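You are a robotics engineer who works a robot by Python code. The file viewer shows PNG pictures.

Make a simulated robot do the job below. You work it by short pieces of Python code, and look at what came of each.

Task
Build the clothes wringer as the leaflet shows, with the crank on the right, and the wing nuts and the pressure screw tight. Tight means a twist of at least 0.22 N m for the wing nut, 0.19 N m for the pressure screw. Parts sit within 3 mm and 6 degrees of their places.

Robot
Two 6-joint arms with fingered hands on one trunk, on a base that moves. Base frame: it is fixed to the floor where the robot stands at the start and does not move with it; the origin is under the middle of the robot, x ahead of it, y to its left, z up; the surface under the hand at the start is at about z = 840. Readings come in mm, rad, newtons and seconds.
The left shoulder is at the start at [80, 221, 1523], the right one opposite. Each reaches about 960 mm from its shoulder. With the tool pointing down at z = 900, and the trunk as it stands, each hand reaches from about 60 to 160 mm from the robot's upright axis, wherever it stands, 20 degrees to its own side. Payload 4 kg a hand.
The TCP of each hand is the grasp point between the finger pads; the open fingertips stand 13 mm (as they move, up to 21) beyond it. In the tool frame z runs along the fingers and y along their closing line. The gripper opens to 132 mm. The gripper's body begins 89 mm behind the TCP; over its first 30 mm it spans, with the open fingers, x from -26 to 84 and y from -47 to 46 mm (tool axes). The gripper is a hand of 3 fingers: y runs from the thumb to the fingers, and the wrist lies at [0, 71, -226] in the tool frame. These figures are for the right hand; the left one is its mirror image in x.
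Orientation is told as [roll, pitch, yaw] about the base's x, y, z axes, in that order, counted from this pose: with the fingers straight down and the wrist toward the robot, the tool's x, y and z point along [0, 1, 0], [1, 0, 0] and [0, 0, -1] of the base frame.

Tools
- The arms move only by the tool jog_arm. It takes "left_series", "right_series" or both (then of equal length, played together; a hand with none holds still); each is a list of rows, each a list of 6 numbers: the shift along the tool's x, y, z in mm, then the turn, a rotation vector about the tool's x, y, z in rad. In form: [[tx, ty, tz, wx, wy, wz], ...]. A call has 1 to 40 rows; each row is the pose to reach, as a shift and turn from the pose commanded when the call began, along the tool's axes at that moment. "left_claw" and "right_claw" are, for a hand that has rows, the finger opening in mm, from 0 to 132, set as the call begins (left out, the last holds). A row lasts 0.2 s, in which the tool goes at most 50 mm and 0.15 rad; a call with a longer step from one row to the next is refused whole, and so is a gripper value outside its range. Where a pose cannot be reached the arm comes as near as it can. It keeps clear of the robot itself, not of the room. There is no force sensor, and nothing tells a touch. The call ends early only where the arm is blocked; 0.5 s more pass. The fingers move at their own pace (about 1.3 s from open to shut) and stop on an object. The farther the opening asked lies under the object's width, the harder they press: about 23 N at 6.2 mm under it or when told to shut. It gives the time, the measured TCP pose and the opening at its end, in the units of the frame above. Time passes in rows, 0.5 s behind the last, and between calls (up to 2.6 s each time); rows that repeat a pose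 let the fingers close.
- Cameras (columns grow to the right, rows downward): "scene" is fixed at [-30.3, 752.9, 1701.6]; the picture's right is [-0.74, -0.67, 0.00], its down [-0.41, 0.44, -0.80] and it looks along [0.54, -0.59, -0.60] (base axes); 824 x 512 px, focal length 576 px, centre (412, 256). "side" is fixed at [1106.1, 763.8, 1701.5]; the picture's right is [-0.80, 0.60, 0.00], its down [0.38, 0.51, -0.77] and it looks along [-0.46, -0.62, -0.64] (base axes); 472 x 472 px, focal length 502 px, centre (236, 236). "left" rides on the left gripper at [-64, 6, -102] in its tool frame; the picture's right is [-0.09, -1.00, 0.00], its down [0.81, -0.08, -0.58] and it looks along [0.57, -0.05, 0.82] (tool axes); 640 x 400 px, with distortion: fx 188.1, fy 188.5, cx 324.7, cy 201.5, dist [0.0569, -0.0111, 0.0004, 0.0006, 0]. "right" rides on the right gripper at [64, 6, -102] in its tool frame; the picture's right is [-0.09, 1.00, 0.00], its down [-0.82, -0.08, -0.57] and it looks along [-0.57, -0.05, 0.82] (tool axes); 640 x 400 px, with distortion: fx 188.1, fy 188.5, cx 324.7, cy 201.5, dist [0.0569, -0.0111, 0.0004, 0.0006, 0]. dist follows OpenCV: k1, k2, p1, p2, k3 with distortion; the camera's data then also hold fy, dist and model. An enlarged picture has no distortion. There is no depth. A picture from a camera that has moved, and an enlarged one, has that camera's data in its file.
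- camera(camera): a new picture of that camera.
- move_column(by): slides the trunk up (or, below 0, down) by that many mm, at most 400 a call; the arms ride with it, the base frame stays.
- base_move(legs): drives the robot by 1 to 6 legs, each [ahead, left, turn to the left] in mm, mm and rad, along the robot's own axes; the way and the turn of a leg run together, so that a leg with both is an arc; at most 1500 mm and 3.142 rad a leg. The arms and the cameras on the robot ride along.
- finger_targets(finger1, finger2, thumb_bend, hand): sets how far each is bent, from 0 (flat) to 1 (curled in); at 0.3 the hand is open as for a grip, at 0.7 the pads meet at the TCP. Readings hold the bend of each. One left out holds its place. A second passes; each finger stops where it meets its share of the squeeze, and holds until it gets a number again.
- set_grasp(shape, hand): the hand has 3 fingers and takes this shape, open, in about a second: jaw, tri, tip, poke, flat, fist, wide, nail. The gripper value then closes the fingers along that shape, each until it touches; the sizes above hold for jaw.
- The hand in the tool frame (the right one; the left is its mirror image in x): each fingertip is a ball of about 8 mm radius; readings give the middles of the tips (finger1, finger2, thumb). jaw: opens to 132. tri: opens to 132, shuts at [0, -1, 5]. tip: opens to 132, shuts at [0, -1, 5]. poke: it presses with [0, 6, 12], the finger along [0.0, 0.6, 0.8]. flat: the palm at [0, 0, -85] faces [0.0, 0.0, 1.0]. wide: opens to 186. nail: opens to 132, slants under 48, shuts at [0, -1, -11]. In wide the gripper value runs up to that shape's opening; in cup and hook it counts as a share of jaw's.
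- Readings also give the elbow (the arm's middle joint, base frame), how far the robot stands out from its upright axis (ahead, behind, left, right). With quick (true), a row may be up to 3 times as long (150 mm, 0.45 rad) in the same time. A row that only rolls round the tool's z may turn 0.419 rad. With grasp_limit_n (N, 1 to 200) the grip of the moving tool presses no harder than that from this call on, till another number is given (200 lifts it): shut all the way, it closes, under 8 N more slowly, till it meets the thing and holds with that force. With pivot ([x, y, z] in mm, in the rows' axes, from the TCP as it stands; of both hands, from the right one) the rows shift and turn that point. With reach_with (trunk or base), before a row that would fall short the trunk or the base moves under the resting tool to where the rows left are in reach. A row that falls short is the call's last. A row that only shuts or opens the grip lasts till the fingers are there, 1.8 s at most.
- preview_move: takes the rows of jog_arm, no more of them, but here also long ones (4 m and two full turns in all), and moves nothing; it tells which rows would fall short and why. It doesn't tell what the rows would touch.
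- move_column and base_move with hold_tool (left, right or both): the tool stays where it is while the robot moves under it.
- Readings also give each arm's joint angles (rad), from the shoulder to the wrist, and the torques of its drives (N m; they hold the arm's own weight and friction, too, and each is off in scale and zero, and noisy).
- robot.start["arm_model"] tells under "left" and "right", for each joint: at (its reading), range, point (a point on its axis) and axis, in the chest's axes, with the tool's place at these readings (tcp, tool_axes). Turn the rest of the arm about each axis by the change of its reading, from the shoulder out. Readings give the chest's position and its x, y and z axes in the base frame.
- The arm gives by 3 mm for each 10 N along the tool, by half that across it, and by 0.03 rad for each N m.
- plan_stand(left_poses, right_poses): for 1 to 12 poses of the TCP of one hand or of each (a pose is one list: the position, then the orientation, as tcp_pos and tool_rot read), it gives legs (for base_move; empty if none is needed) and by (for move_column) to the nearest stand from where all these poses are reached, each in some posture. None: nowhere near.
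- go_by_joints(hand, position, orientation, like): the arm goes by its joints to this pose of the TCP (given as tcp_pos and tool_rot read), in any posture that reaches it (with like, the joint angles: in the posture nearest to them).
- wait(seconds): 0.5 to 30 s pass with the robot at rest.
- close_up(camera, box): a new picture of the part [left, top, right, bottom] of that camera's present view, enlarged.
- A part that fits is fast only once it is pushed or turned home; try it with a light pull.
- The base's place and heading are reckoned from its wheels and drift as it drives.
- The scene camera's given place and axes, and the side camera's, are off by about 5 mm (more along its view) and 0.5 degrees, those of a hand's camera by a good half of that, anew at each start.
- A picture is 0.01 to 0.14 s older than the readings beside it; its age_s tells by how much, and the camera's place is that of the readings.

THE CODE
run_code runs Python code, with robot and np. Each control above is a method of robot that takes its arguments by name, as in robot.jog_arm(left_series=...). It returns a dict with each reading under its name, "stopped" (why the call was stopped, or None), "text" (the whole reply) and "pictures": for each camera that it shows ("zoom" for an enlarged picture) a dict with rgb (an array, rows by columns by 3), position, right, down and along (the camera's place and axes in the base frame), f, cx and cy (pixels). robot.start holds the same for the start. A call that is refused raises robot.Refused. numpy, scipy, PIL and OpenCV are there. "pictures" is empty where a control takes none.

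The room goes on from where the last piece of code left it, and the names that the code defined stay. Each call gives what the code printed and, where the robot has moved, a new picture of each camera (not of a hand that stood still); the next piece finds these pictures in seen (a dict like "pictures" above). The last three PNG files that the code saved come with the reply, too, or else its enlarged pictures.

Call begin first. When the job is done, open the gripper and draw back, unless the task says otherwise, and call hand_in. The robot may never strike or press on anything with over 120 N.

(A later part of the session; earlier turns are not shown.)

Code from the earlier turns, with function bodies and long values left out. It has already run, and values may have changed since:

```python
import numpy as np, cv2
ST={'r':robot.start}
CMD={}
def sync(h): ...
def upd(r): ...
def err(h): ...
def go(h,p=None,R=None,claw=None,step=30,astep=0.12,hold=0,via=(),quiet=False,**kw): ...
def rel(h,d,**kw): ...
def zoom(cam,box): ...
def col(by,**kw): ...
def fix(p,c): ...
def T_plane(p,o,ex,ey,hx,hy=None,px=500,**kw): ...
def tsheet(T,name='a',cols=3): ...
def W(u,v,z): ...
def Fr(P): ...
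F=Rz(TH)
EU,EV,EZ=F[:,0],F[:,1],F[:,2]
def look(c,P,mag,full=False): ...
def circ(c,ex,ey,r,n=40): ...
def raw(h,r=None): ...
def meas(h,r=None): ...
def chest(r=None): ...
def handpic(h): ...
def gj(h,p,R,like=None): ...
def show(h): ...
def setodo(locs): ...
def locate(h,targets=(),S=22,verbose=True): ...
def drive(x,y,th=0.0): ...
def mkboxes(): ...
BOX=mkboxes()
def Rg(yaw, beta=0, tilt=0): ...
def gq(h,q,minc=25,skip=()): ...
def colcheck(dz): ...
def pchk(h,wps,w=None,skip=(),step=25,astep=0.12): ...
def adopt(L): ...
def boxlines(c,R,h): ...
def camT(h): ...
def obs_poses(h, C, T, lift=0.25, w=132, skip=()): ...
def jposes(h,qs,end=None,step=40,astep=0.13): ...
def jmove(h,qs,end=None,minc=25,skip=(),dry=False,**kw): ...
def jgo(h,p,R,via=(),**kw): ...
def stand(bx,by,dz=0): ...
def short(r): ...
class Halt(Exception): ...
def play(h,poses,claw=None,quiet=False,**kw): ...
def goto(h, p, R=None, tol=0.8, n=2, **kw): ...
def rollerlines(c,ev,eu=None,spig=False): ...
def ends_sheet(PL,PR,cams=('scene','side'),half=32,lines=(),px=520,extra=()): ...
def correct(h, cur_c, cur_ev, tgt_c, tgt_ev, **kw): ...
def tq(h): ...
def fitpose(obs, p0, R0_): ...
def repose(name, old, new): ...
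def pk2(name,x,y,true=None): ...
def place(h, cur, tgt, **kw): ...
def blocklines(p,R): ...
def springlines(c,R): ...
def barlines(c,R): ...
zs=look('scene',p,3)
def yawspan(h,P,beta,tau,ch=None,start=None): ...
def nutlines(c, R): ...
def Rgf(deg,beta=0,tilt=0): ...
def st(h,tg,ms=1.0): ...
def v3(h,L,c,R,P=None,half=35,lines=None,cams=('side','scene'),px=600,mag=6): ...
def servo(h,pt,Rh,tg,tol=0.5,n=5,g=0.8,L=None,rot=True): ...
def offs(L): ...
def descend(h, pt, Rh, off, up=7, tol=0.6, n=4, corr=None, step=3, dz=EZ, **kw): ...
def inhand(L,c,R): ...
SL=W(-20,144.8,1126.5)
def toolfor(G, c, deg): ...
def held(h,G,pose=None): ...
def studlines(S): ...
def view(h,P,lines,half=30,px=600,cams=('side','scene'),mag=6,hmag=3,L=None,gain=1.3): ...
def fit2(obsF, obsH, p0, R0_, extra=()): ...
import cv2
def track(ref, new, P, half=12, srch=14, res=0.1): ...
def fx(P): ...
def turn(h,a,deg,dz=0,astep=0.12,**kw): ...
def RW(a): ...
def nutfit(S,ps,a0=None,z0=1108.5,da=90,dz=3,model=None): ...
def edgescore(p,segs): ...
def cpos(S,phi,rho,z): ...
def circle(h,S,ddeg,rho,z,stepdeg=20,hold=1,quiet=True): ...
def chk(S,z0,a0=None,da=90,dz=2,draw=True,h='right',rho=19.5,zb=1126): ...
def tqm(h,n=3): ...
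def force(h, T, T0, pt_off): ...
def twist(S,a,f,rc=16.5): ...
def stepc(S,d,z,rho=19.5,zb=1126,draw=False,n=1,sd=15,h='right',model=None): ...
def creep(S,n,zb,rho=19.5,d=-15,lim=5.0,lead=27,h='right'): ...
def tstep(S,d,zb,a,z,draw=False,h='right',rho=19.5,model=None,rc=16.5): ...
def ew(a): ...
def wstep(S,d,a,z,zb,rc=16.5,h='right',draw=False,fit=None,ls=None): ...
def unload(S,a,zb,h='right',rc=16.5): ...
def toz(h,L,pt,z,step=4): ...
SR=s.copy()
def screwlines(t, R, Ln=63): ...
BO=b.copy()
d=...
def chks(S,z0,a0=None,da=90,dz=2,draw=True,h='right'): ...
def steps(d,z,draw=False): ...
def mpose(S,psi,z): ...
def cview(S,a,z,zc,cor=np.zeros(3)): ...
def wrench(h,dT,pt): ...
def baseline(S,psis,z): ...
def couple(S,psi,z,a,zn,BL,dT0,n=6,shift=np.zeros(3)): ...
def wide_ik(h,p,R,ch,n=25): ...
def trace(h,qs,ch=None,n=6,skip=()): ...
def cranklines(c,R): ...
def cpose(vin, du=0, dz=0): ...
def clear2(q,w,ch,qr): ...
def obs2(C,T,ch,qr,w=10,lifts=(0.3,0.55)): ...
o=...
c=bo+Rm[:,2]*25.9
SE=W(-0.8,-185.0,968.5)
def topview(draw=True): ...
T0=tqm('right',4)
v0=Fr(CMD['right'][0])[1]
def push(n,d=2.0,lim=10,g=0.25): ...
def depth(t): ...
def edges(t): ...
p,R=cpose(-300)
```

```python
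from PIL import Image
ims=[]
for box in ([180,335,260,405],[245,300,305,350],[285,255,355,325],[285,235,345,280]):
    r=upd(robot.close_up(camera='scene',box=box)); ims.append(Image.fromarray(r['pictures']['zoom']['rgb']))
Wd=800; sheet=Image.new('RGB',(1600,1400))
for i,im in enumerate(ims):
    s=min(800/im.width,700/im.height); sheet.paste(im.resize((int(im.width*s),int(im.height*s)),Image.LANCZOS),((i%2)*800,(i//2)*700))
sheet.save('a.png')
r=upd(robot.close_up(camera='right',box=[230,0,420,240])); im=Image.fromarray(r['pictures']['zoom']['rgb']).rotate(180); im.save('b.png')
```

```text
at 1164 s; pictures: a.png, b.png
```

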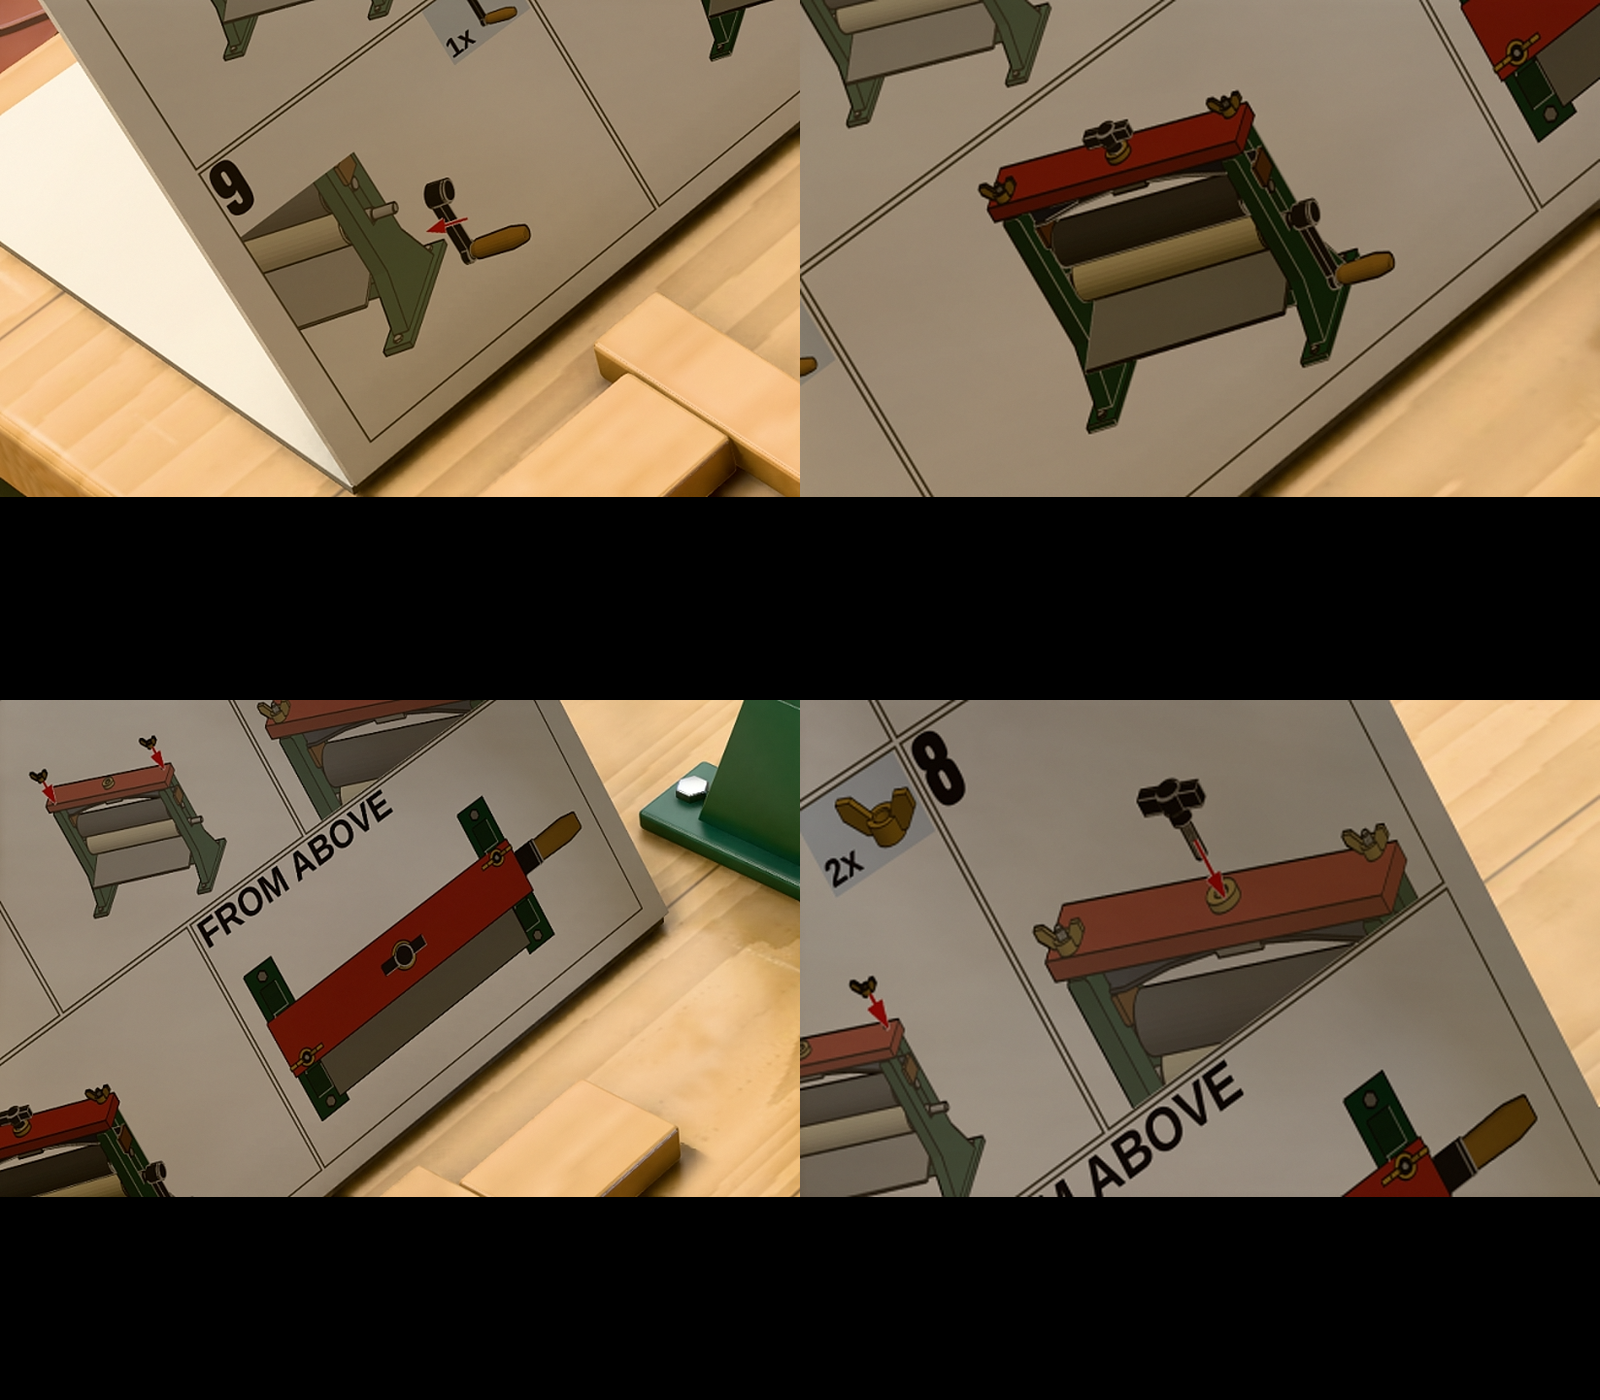

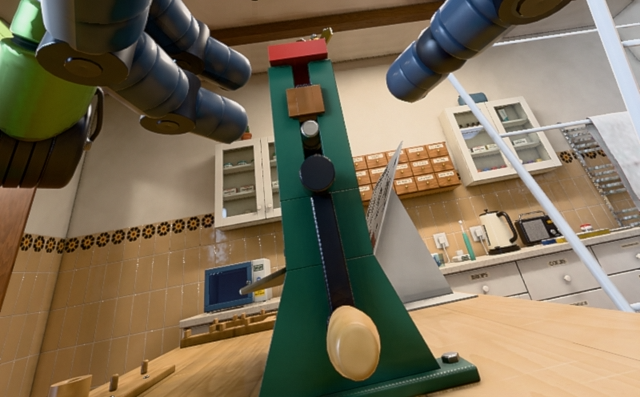

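```python
print('SL',Fr(SL),'SR',Fr(SR),'BO',Fr(BO),'SE',Fr(SE))
print(BOX)
```

```text
SL [ -20.   144.8 1126.5] SR [  19.766 -144.809 1126.5  ] BO [   0.178   -0.313 1114.5  ] SE [  -0.8 -185.   968.5]
{'table': (array([716.173,  50.427, 818.827]), array([[ 0.991, -0.13 ,  0.   ],
       [ 0.13 ,  0.991,  0.   ],
       [ 0.   ,  0.   ,  1.   ]]), array([280., 478.,  20.])), 'upL': (array([739.908,  23.286, 963.5  ]), array([[ 0.991, -0.13 ,  0.   ],
       [ 0.13 ,  0.991,  0.   ],
       [ 0.   ,  0.   ,  1.   ]]), array([ 32.,  10., 125.])), 'studL': (array([ 720.078,   20.682, 1107.   ]), array([[ 0.991, -0.13 ,  0.   ],
       [ 0.13 ,  0.991,  0.   ],
       [ 0.   ,  0.   ,  1.   ]]), array([ 4.,  4., 20.])), 'upR': (array([ 777.66 , -264.246,  963.5  ]), array([[ 0.991, -0.13 ,  0.   ],
       [ 0.13 ,  0.991,  0.   ],
       [ 0.   ,  0.   ,  1.   ]]), array([ 32.,  10., 125.])), 'studR': (array([ 797.49 , -261.643, 1107.   ]), array([[ 0.991, -0.13 ,  0.   ],
       [ 0.13 ,  0.991,  0.   ],
       [ 0.   ,  0.   ,  1.   ]]), array([ 4.,  4., 20.])), 'tray': (array([ 746.886, -122.043,  895.   ]), array([[ 0.991, -0.13 ,  0.   ],
       [ 0.13 ,  0.991,  0.   ],
       [ 0.   ,  0.   ,  1.   ]]), array([ 52., 135.,  55.])), 'leaflet': (array([819.075, 296.309, 972.748]), array([[ 0.857, -0.13 ,  0.499],
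       [ 0.113,  0.991,  0.065],
       [-0.503,  0.   ,  0.864]]), array([  2.   , 209.524, 149.514])), 'screw': (array([ 758.784, -120.48 , 1128.   ]), array([[ 0.991, -0.13 ,  0.   ],
       [ 0.13 ,  0.991,  0.   ],
       [ 0.   ,  0.   ,  1.   ]]), array([12., 28., 15.])), 'rollers': (array([ 758.784, -120.48 ,  992.   ]), array([[ 0.991, -0.13 ,  0.   ],
       [ 0.13 ,  0.991,  0.   ],
       [ 0.   ,  0.   ,  1.   ]]), array([ 24., 126.,  48.])), 'spigot': (array([ 780.915, -289.034,  968.   ]), array([[ 0.991, -0.13 ,  0.   ],
       [ 0.13 ,  0.991,  0.   ],
       [ 0.   ,  0.   ,  1.   ]]), array([ 6., 17.,  6.])), 'spring': (array([ 758.784, -120.48 , 1068.   ]), array([[ 0.991, -0.13 ,  0.   ],
       [ 0.13 ,  0.991,  0.   ],
       [ 0.   ,  0.   ,  1.   ]]), array([ 15., 135.,  12.])), 'rack': (array([562.176, 301.516, 848.   ]), array([[ 0.991, -0.13 ,  0.   ],
       [ 0.13 ,  0.991,  0.   ],
       [ 0.   ,  0.   ,  1.   ]]), array([150., 166.,  12.])), 'bar': (array([ 758.784, -120.48 , 1097.4  ]), array([[ 0.991, -0.13 ,  0.   ],
       [ 0.13 ,  0.991,  0.   ],
       [ 0.   ,  0.   ,  1.   ]]), array([ 28.7, 164.6,   8.9])), 'boss': (array([ 758.784, -120.48 , 1110.   ]), array([[ 0.991, -0.13 ,  0.   ],
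       [ 0.13 ,  0.991,  0.   ],
       [ 0.   ,  0.   ,  1.   ]]), array([14. , 14. ,  4.5])), 'nutL': (array([ 720.104,   20.484, 1117.5  ]), array([[ 0.991, -0.13 ,  0.   ],
       [ 0.13 ,  0.991,  0.   ],
       [ 0.   ,  0.   ,  1.   ]]), array([22., 22., 12.])), 'nutR': (array([ 797.233, -261.484, 1117.5  ]), array([[ 0.991, -0.13 ,  0.   ],
       [ 0.13 ,  0.991,  0.   ],
       [ 0.   ,  0.   ,  1.   ]]), array([22., 22., 12.]))}
at 1164 s; pictures: none, as the robot has not moved
```

```python
q=look('right',W(0,-185,930),1.5)
gl=lambda v:[[W(0,v,830),W(0,v,1110)]]
T=[T_plane(q,W(0,-155,950),EU,EZ,130,px=700,grid=None,lines=gl(-155)+[[W(-32,-155,950),W(-32,-155,1088)],[W(32,-155,950),W(32,-155,1088)]],gain=1.8),
   T_plane(q,W(0,-174,930),EU,EZ,80,px=700,grid=None,lines=gl(-174)+[circ(W(-0.8,-190,968.5),EU,EZ,12.5),circ(W(-0.8,-248,878.9),EU,EZ,8.5)],gain=1.8)]
tsheet(T,'a',2)
c,Rl,hs=BOX['leaflet']
zs=fix(zoom('scene',[285,255,360,325]),'scene')
# centre of the top view on the leaflet's plane
d=zs['along']; s=((c-zs['position'])@Rl[:,0])/(d@Rl[:,0]); o=zs['position']+s*d
t2=T_plane(zs,o,-Rl[:,1],Rl[:,2],85,50,px=1500,grid=None,gain=1.8); tsheet([t2],'b',1)
```

```text
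Traceback (most recent call last):
  File "code198", line 5, in <module>
    tsheet(T,'a',2)
    ~~~~~~^^^^^^^^^
  File "code25", line 11, in tsheet
    W=T[0]['px']; sheet(T,name+'.png',cols,W); SHEETS[name]=(T,cols,W,max(t['rgb'].shape[0] for t in T))
                  ~~~~~^^^^^^^^^^^^^^^^^^^^^^
TypeError: 'Image' object is not callable
at 1164 s; pictures: 1939_zoom.png
```

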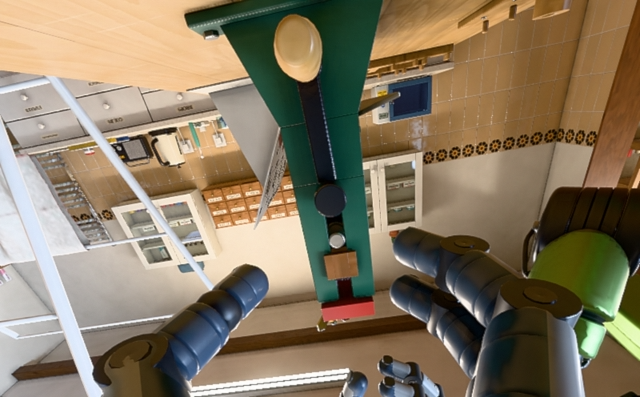

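```python
def sheet(T,name,cols,Wp):
    ims=[Image.fromarray(np.asarray(t['rgb'] if isinstance(t,dict) else t).astype(np.uint8)) for t in T]
    H=max(i.height for i in ims); rows=(len(ims)+cols-1)//cols
    S_=Image.new('RGB',(Wp*min(cols,len(ims)),H*rows))
    for k,i in enumerate(ims): S_.paste(i,((k%cols)*Wp,(k//cols)*H))
    S_.save(name)
tsheet(T,'a',2)
c,Rl,hs=BOX['leaflet']
zs=fix(zoom('scene',[285,255,360,325]),'scene')
d=zs['along']; s=((c-zs['position'])@Rl[:,0])/(d@Rl[:,0]); o=zs['position']+s*d
t2=T_plane(zs,o,-Rl[:,1],Rl[:,2],85,50,px=1500,grid=None,gain=1.8); tsheet([t2],'b',1)
```

```text
at 1164 s; pictures: a.png, b.png
```

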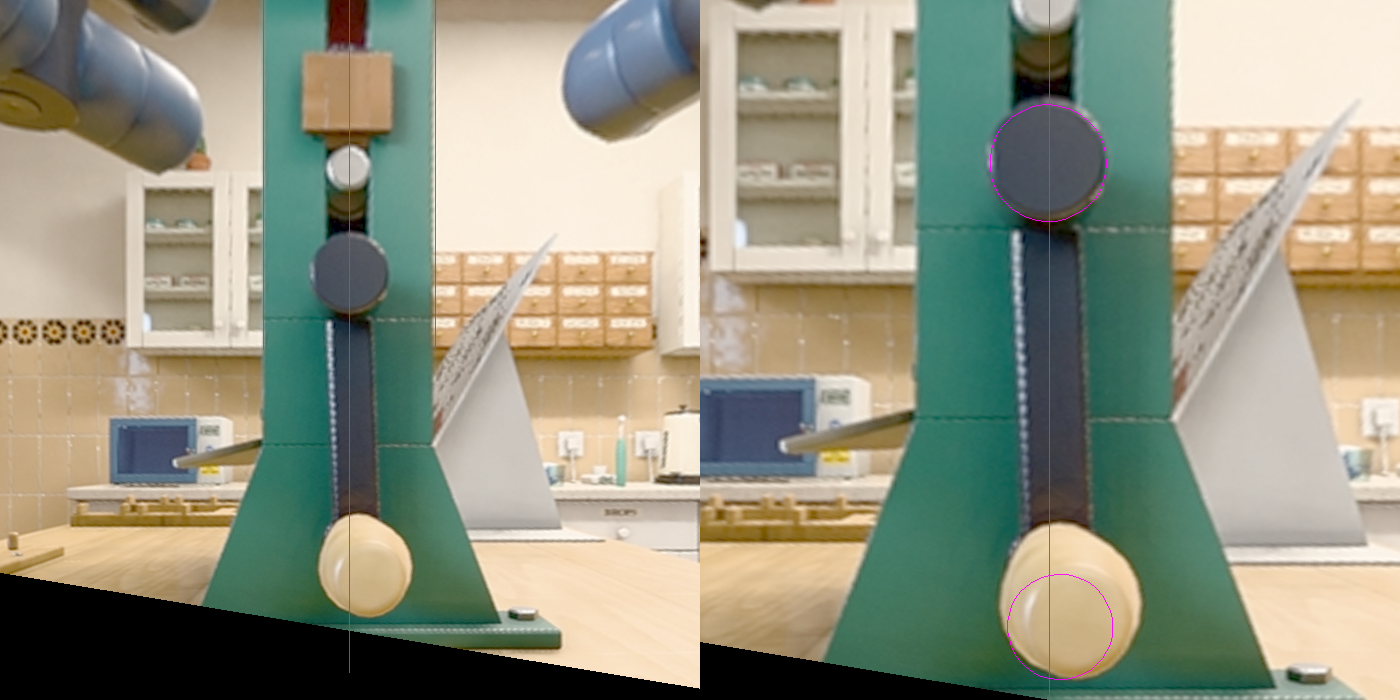

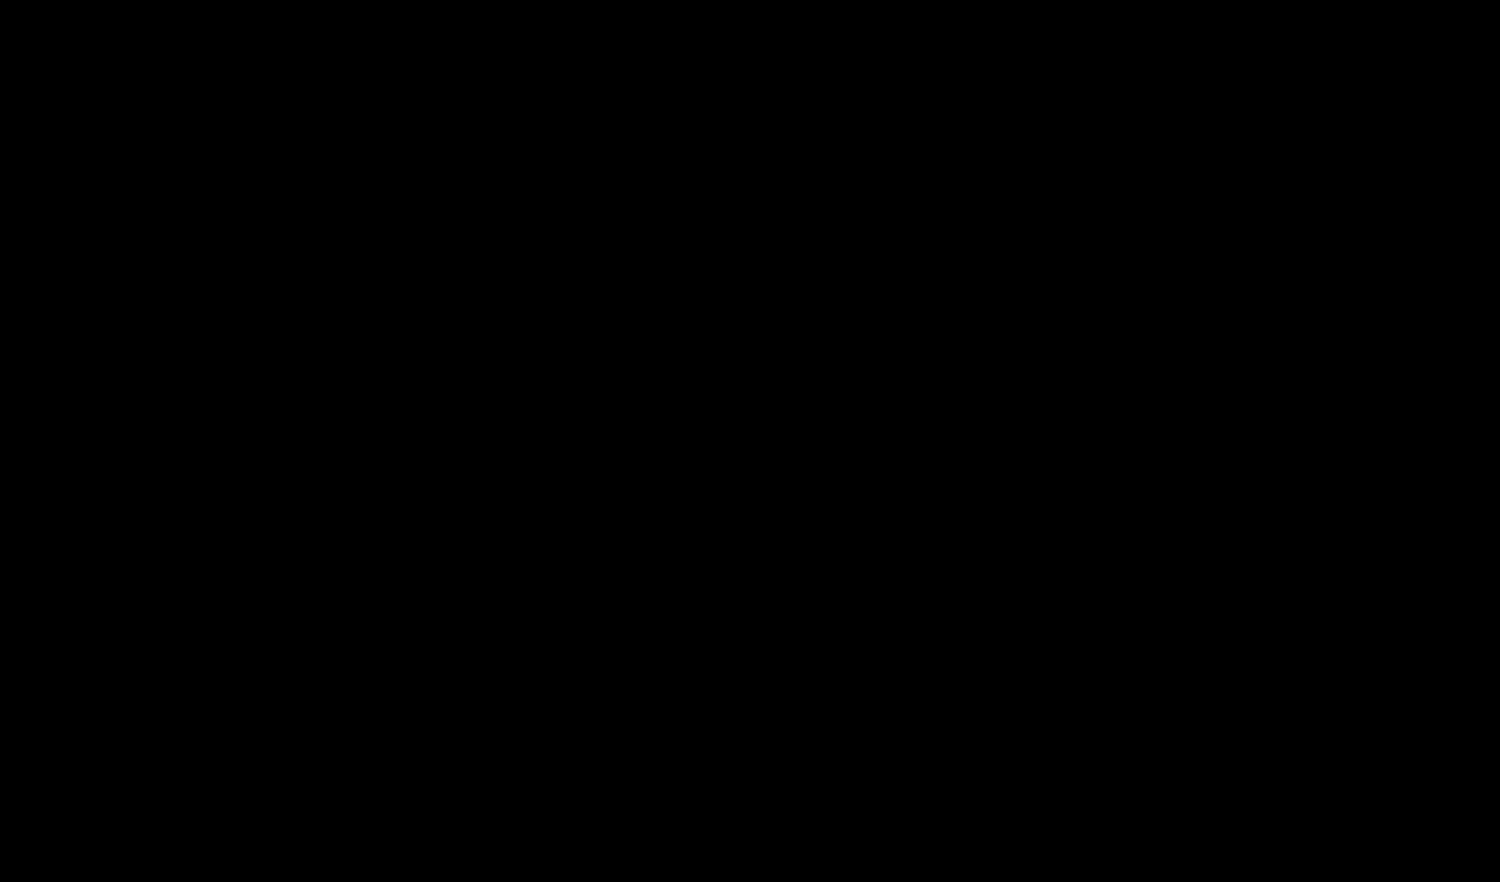

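```python
H_,W_=zs['rgb'].shape[:2]
d=zs['along']+zs['right']*(W_/2-zs['cx'])/zs['f']+zs['down']*(H_/2-zs['cy'])/zs['f']
s=((c-zs['position'])@Rl[:,0])/(d@Rl[:,0]); o=zs['position']+s*d
t2=T_plane(zs,o,-Rl[:,1],Rl[:,2],85,50,px=1500,grid=None,gain=1.8); tsheet([t2],'b',1)
```

```text
at 1164 s; pictures: b.png
```

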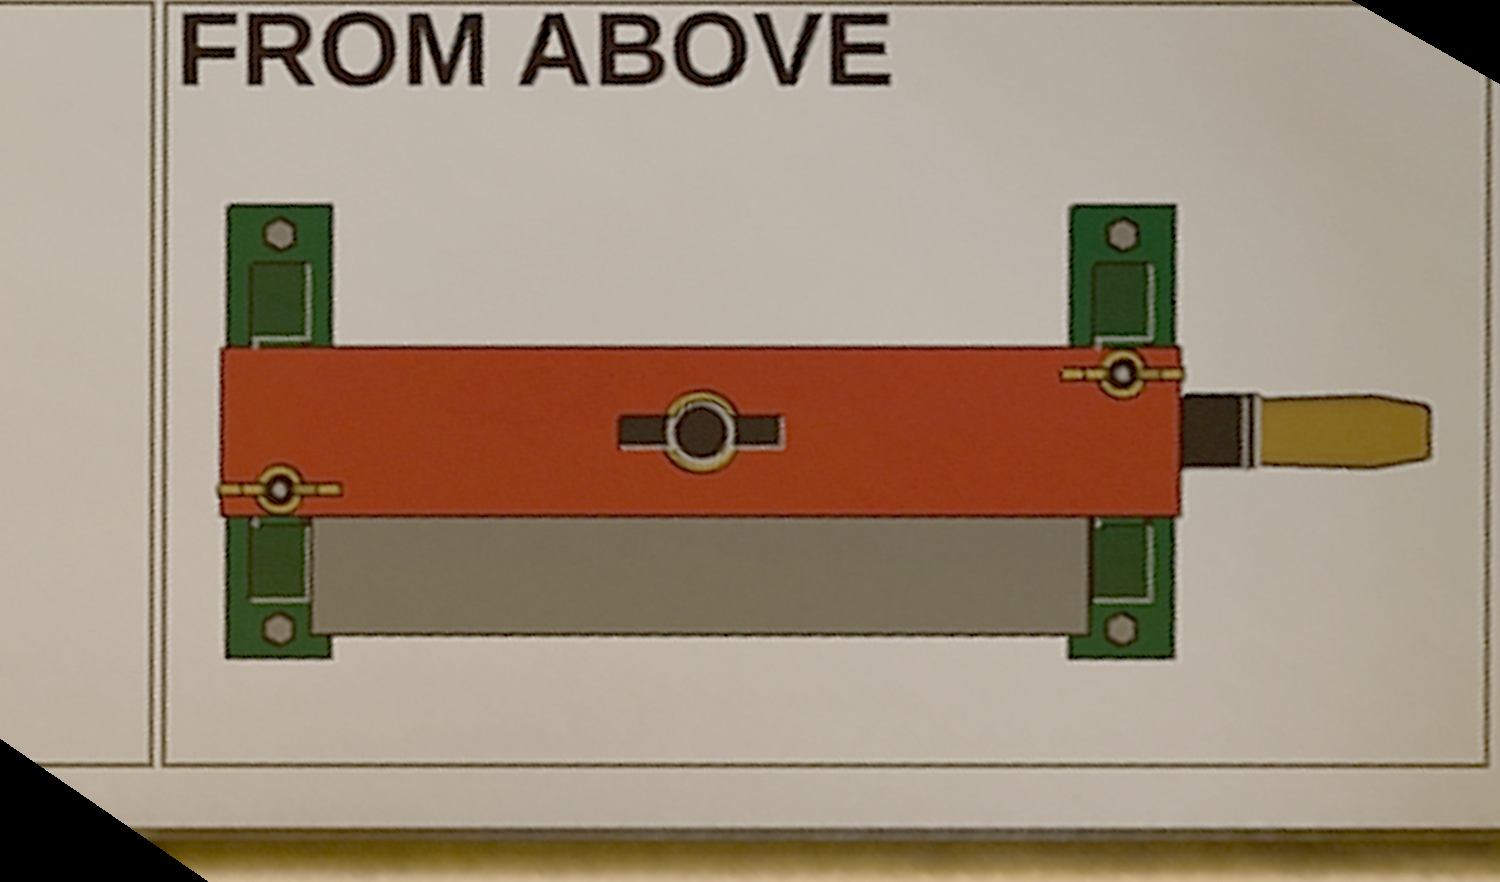

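```python
BOX['crank']=(W(0,-178,920),F.copy(),np.array([15.,14.,62.])); BOX['handle']=(W(2,-215,879),F.copy(),np.array([14.,37.,14.]))
via_=[-0.65,0.9,2.0,-1.0,-1.7,-2.2]; qS_=[0.1,0.6,2.45,-0.8,-1.5,-2.1]
print(jmove('left',[via_,qS_],dry=True))
```

```text
jmove clear (58, 'elbow', 'table')
False
at 1164 s; pictures: none, as the robot has not moved
```

```python
sync('left')
print(jmove('left',[via_,qS_]))
show('left'); print(colcheck(300))
```

```text
jmove clear (58, 'elbow', 'table')
left uvz [  -9.3  239.7 1253.5] rot [ 1.164  0.453 -1.602] w 9.4 err [ 1.1 -0.9  0.3] [0.001 0.002 0.   ] q [ 0.09  0.6   2.46 -0.81 -1.51 -2.11] t 1169.0
True
left uvz [  -9.3  239.7 1253.5] rot [ 1.164  0.453 -1.602] w 9.4 err [ 1.1 -0.9  0.3] [0.001 0.002 0.   ] q [ 0.09  0.6   2.46 -0.81 -1.51 -2.11] t 1169.0
[(135, 'elbow', 'table'), (129, 'finger', 'crank')]
at 1169 s; pictures: scene, left, side
```

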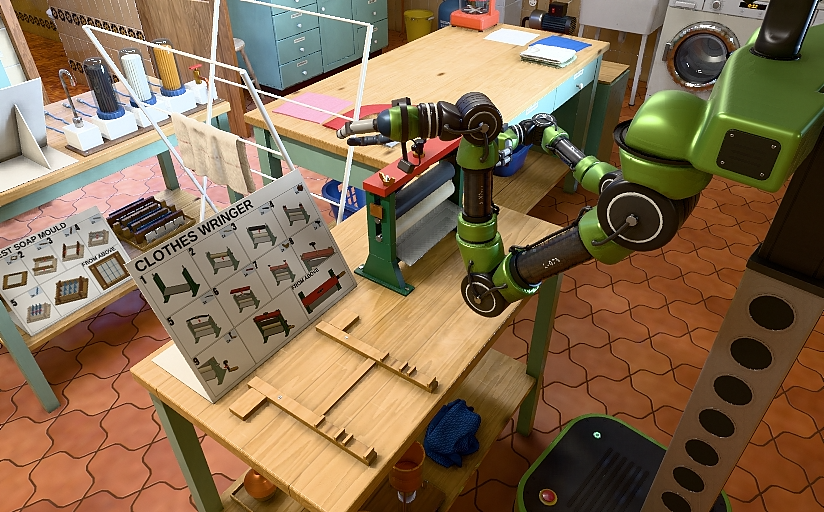

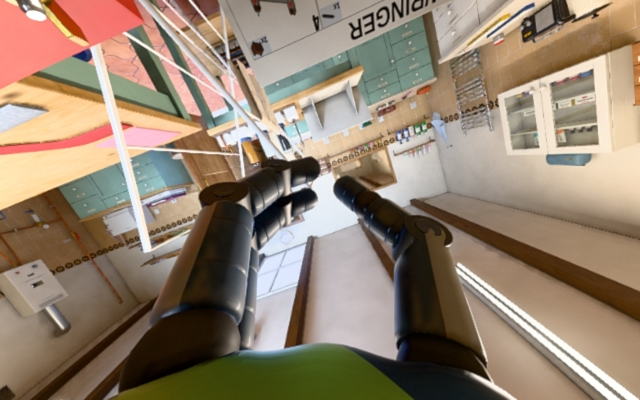

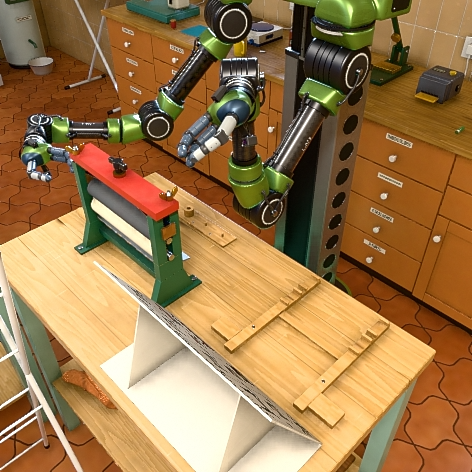

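```python
col(300)
go('left',claw=90,hold=4); go('right',claw=90,hold=4)
upd(robot.wait(seconds=2))
P=W(0,0,980)
a=zoom('scene',[345,115,495,300]); b=zoom('side',[55,130,215,310])
Image.fromarray(a['rgb']).save('a.png'); Image.fromarray(b['rgb']).save('b.png')
print(chk(SL,1106.3,174.5,20,2,draw=False),chk(SR,1106.3,158,20,2,draw=False),chks(BO,1142.7,274.4,20,2,draw=False))
```

```text
column None [-803.0, 37.0] [127.5, -250.8, 1548.3]
left uvz [ -11.1  240.  1554.3] rot [ 1.167  0.455 -1.604] w 90.5 err [-2.   0.6  0.6] [ 0.001 -0.004 -0.003] q [ 0.09  0.62  2.46 -0.81 -1.52 -2.12] t 1175.1
right uvz [   0.4 -318.8 1271.6] rot [-1.534 -0.075 -3.137] w 90.0 err [-2.7 -0.1  1.6] [0. 0. 0.] q [ 0.34  0.6   1.16 -1.69  1.37  0.24] t 1176.7
nutfit angle 174.5 z 1105.45 score 94.8
nutfit angle 157.0 z 1105.1 score 90.1
nutfit angle 274.4 z 1142.65 score 92.8
(np.float64(174.5), np.float64(1105.4499999999994)) (np.float64(157.0), np.float64(1105.0999999999997)) (np.float64(274.4), np.float64(1142.6499999999996))
at 1179 s; pictures: scene, right, left, side, a.png, b.png
```

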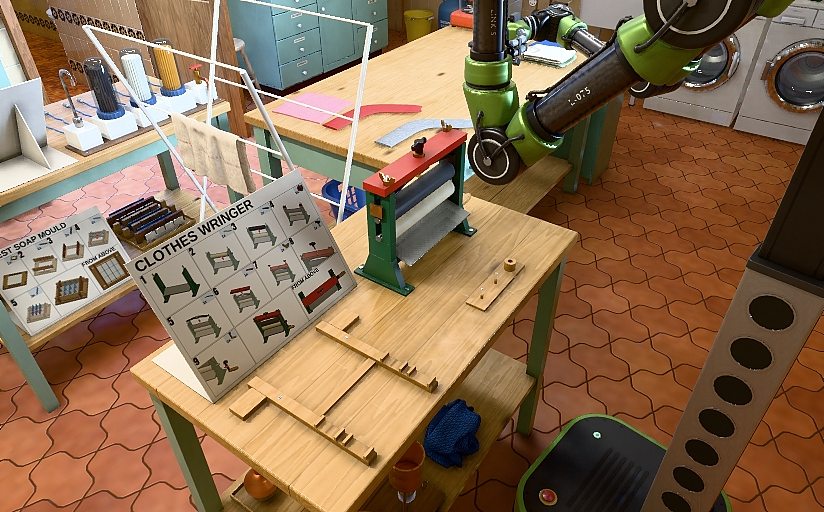

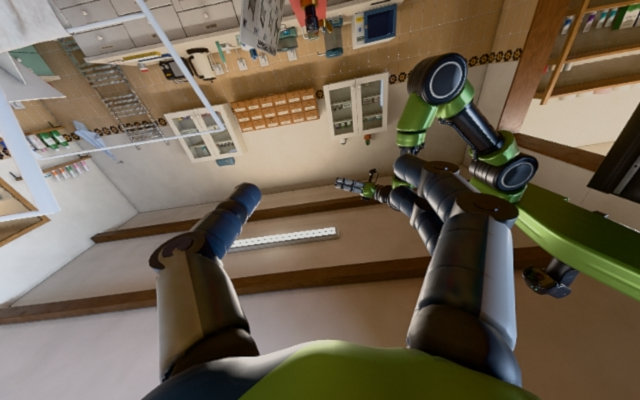

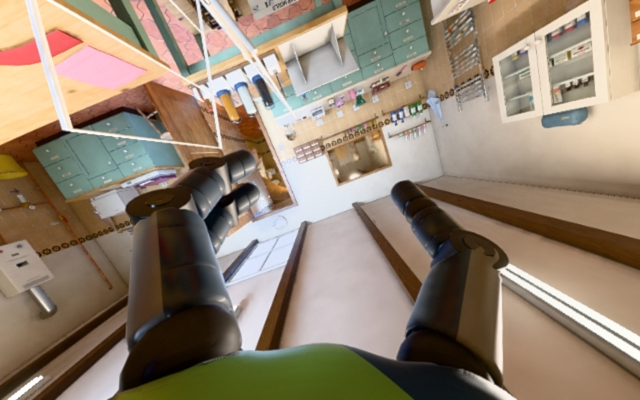

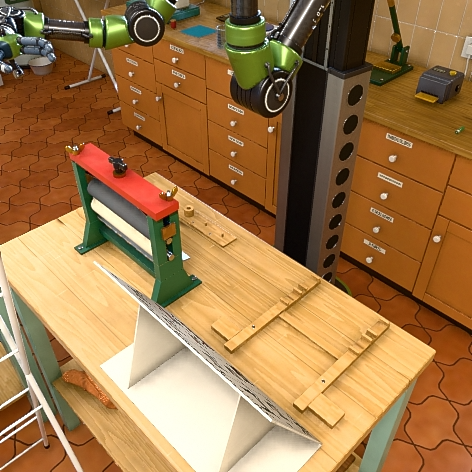

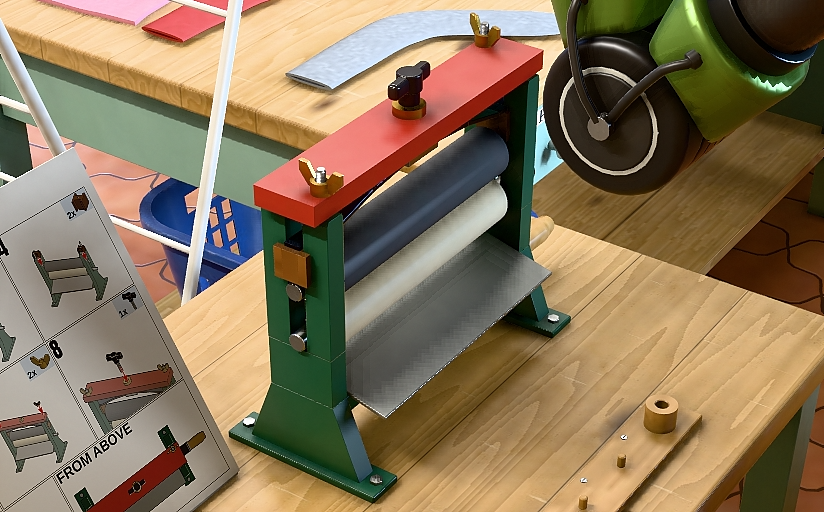

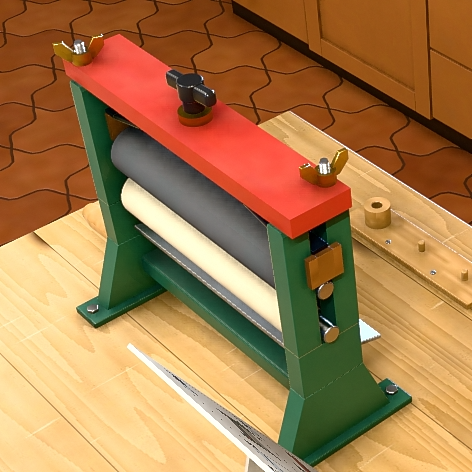

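```python
out=[]
for cname in ('scene','side'):
    a=robot.start['pictures'][cname]['rgb']; b=robot.camera(camera=cname)['pictures'][cname]['rgb']
    ga=cv2.GaussianBlur(a.astype(np.float32),(0,0),1); gb=cv2.GaussianBlur(b.astype(np.float32),(0,0),1)
    gb*=np.median(ga.reshape(-1,3),0)/np.median(gb.reshape(-1,3),0)
    d=np.clip(np.abs(ga-gb)*3,0,255).astype(np.uint8)
    Image.fromarray(np.hstack([a,d])).save(('a' if cname=='scene' else 'b')+'.png')
```

```text
at 1179 s; pictures: a.png, b.png
```

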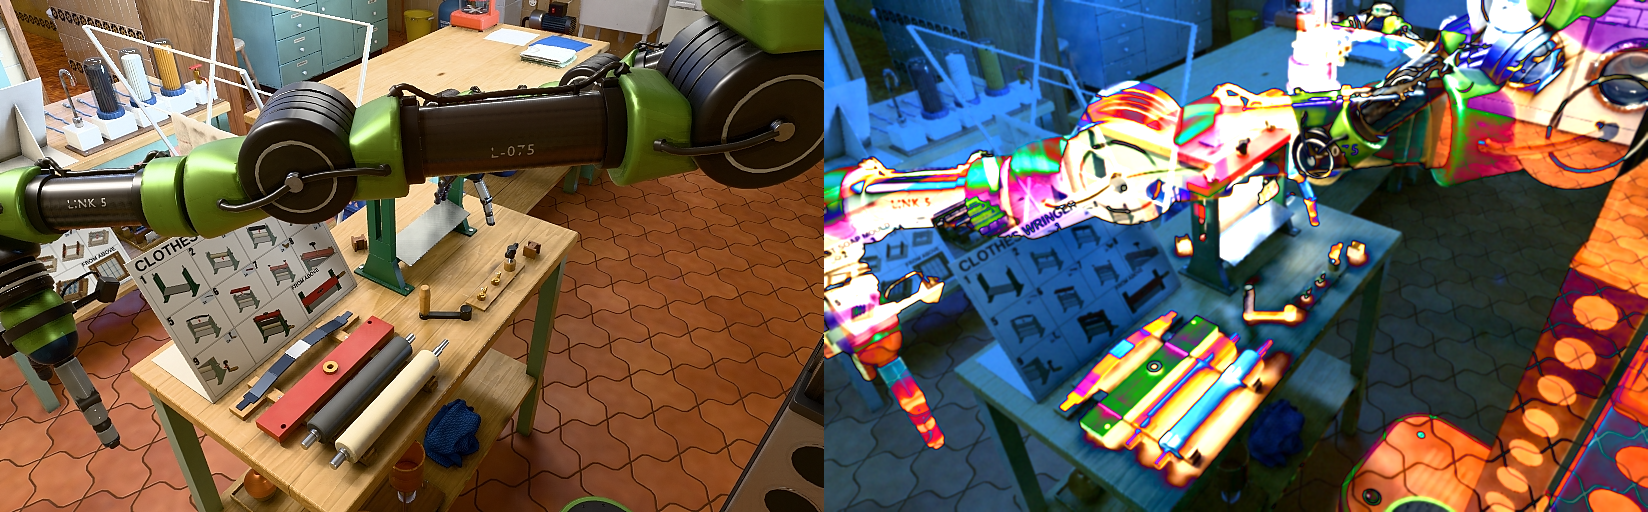

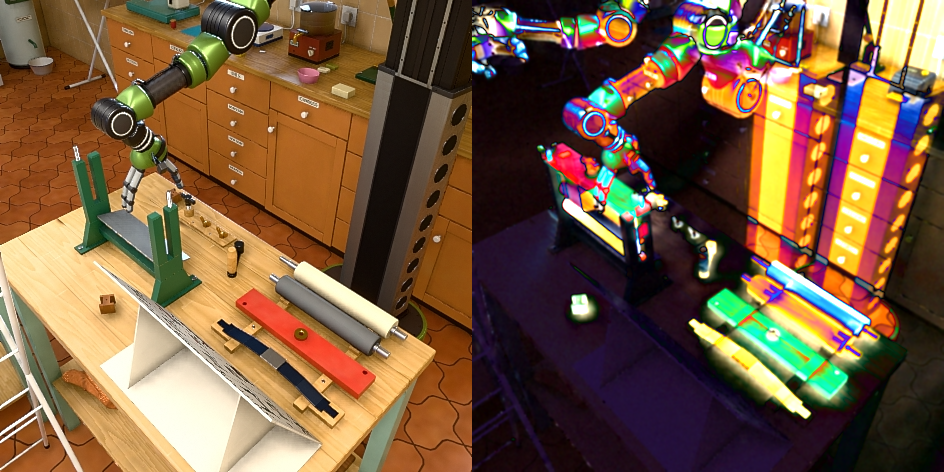

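Request:
hand_in()

```text
Handed in.
```

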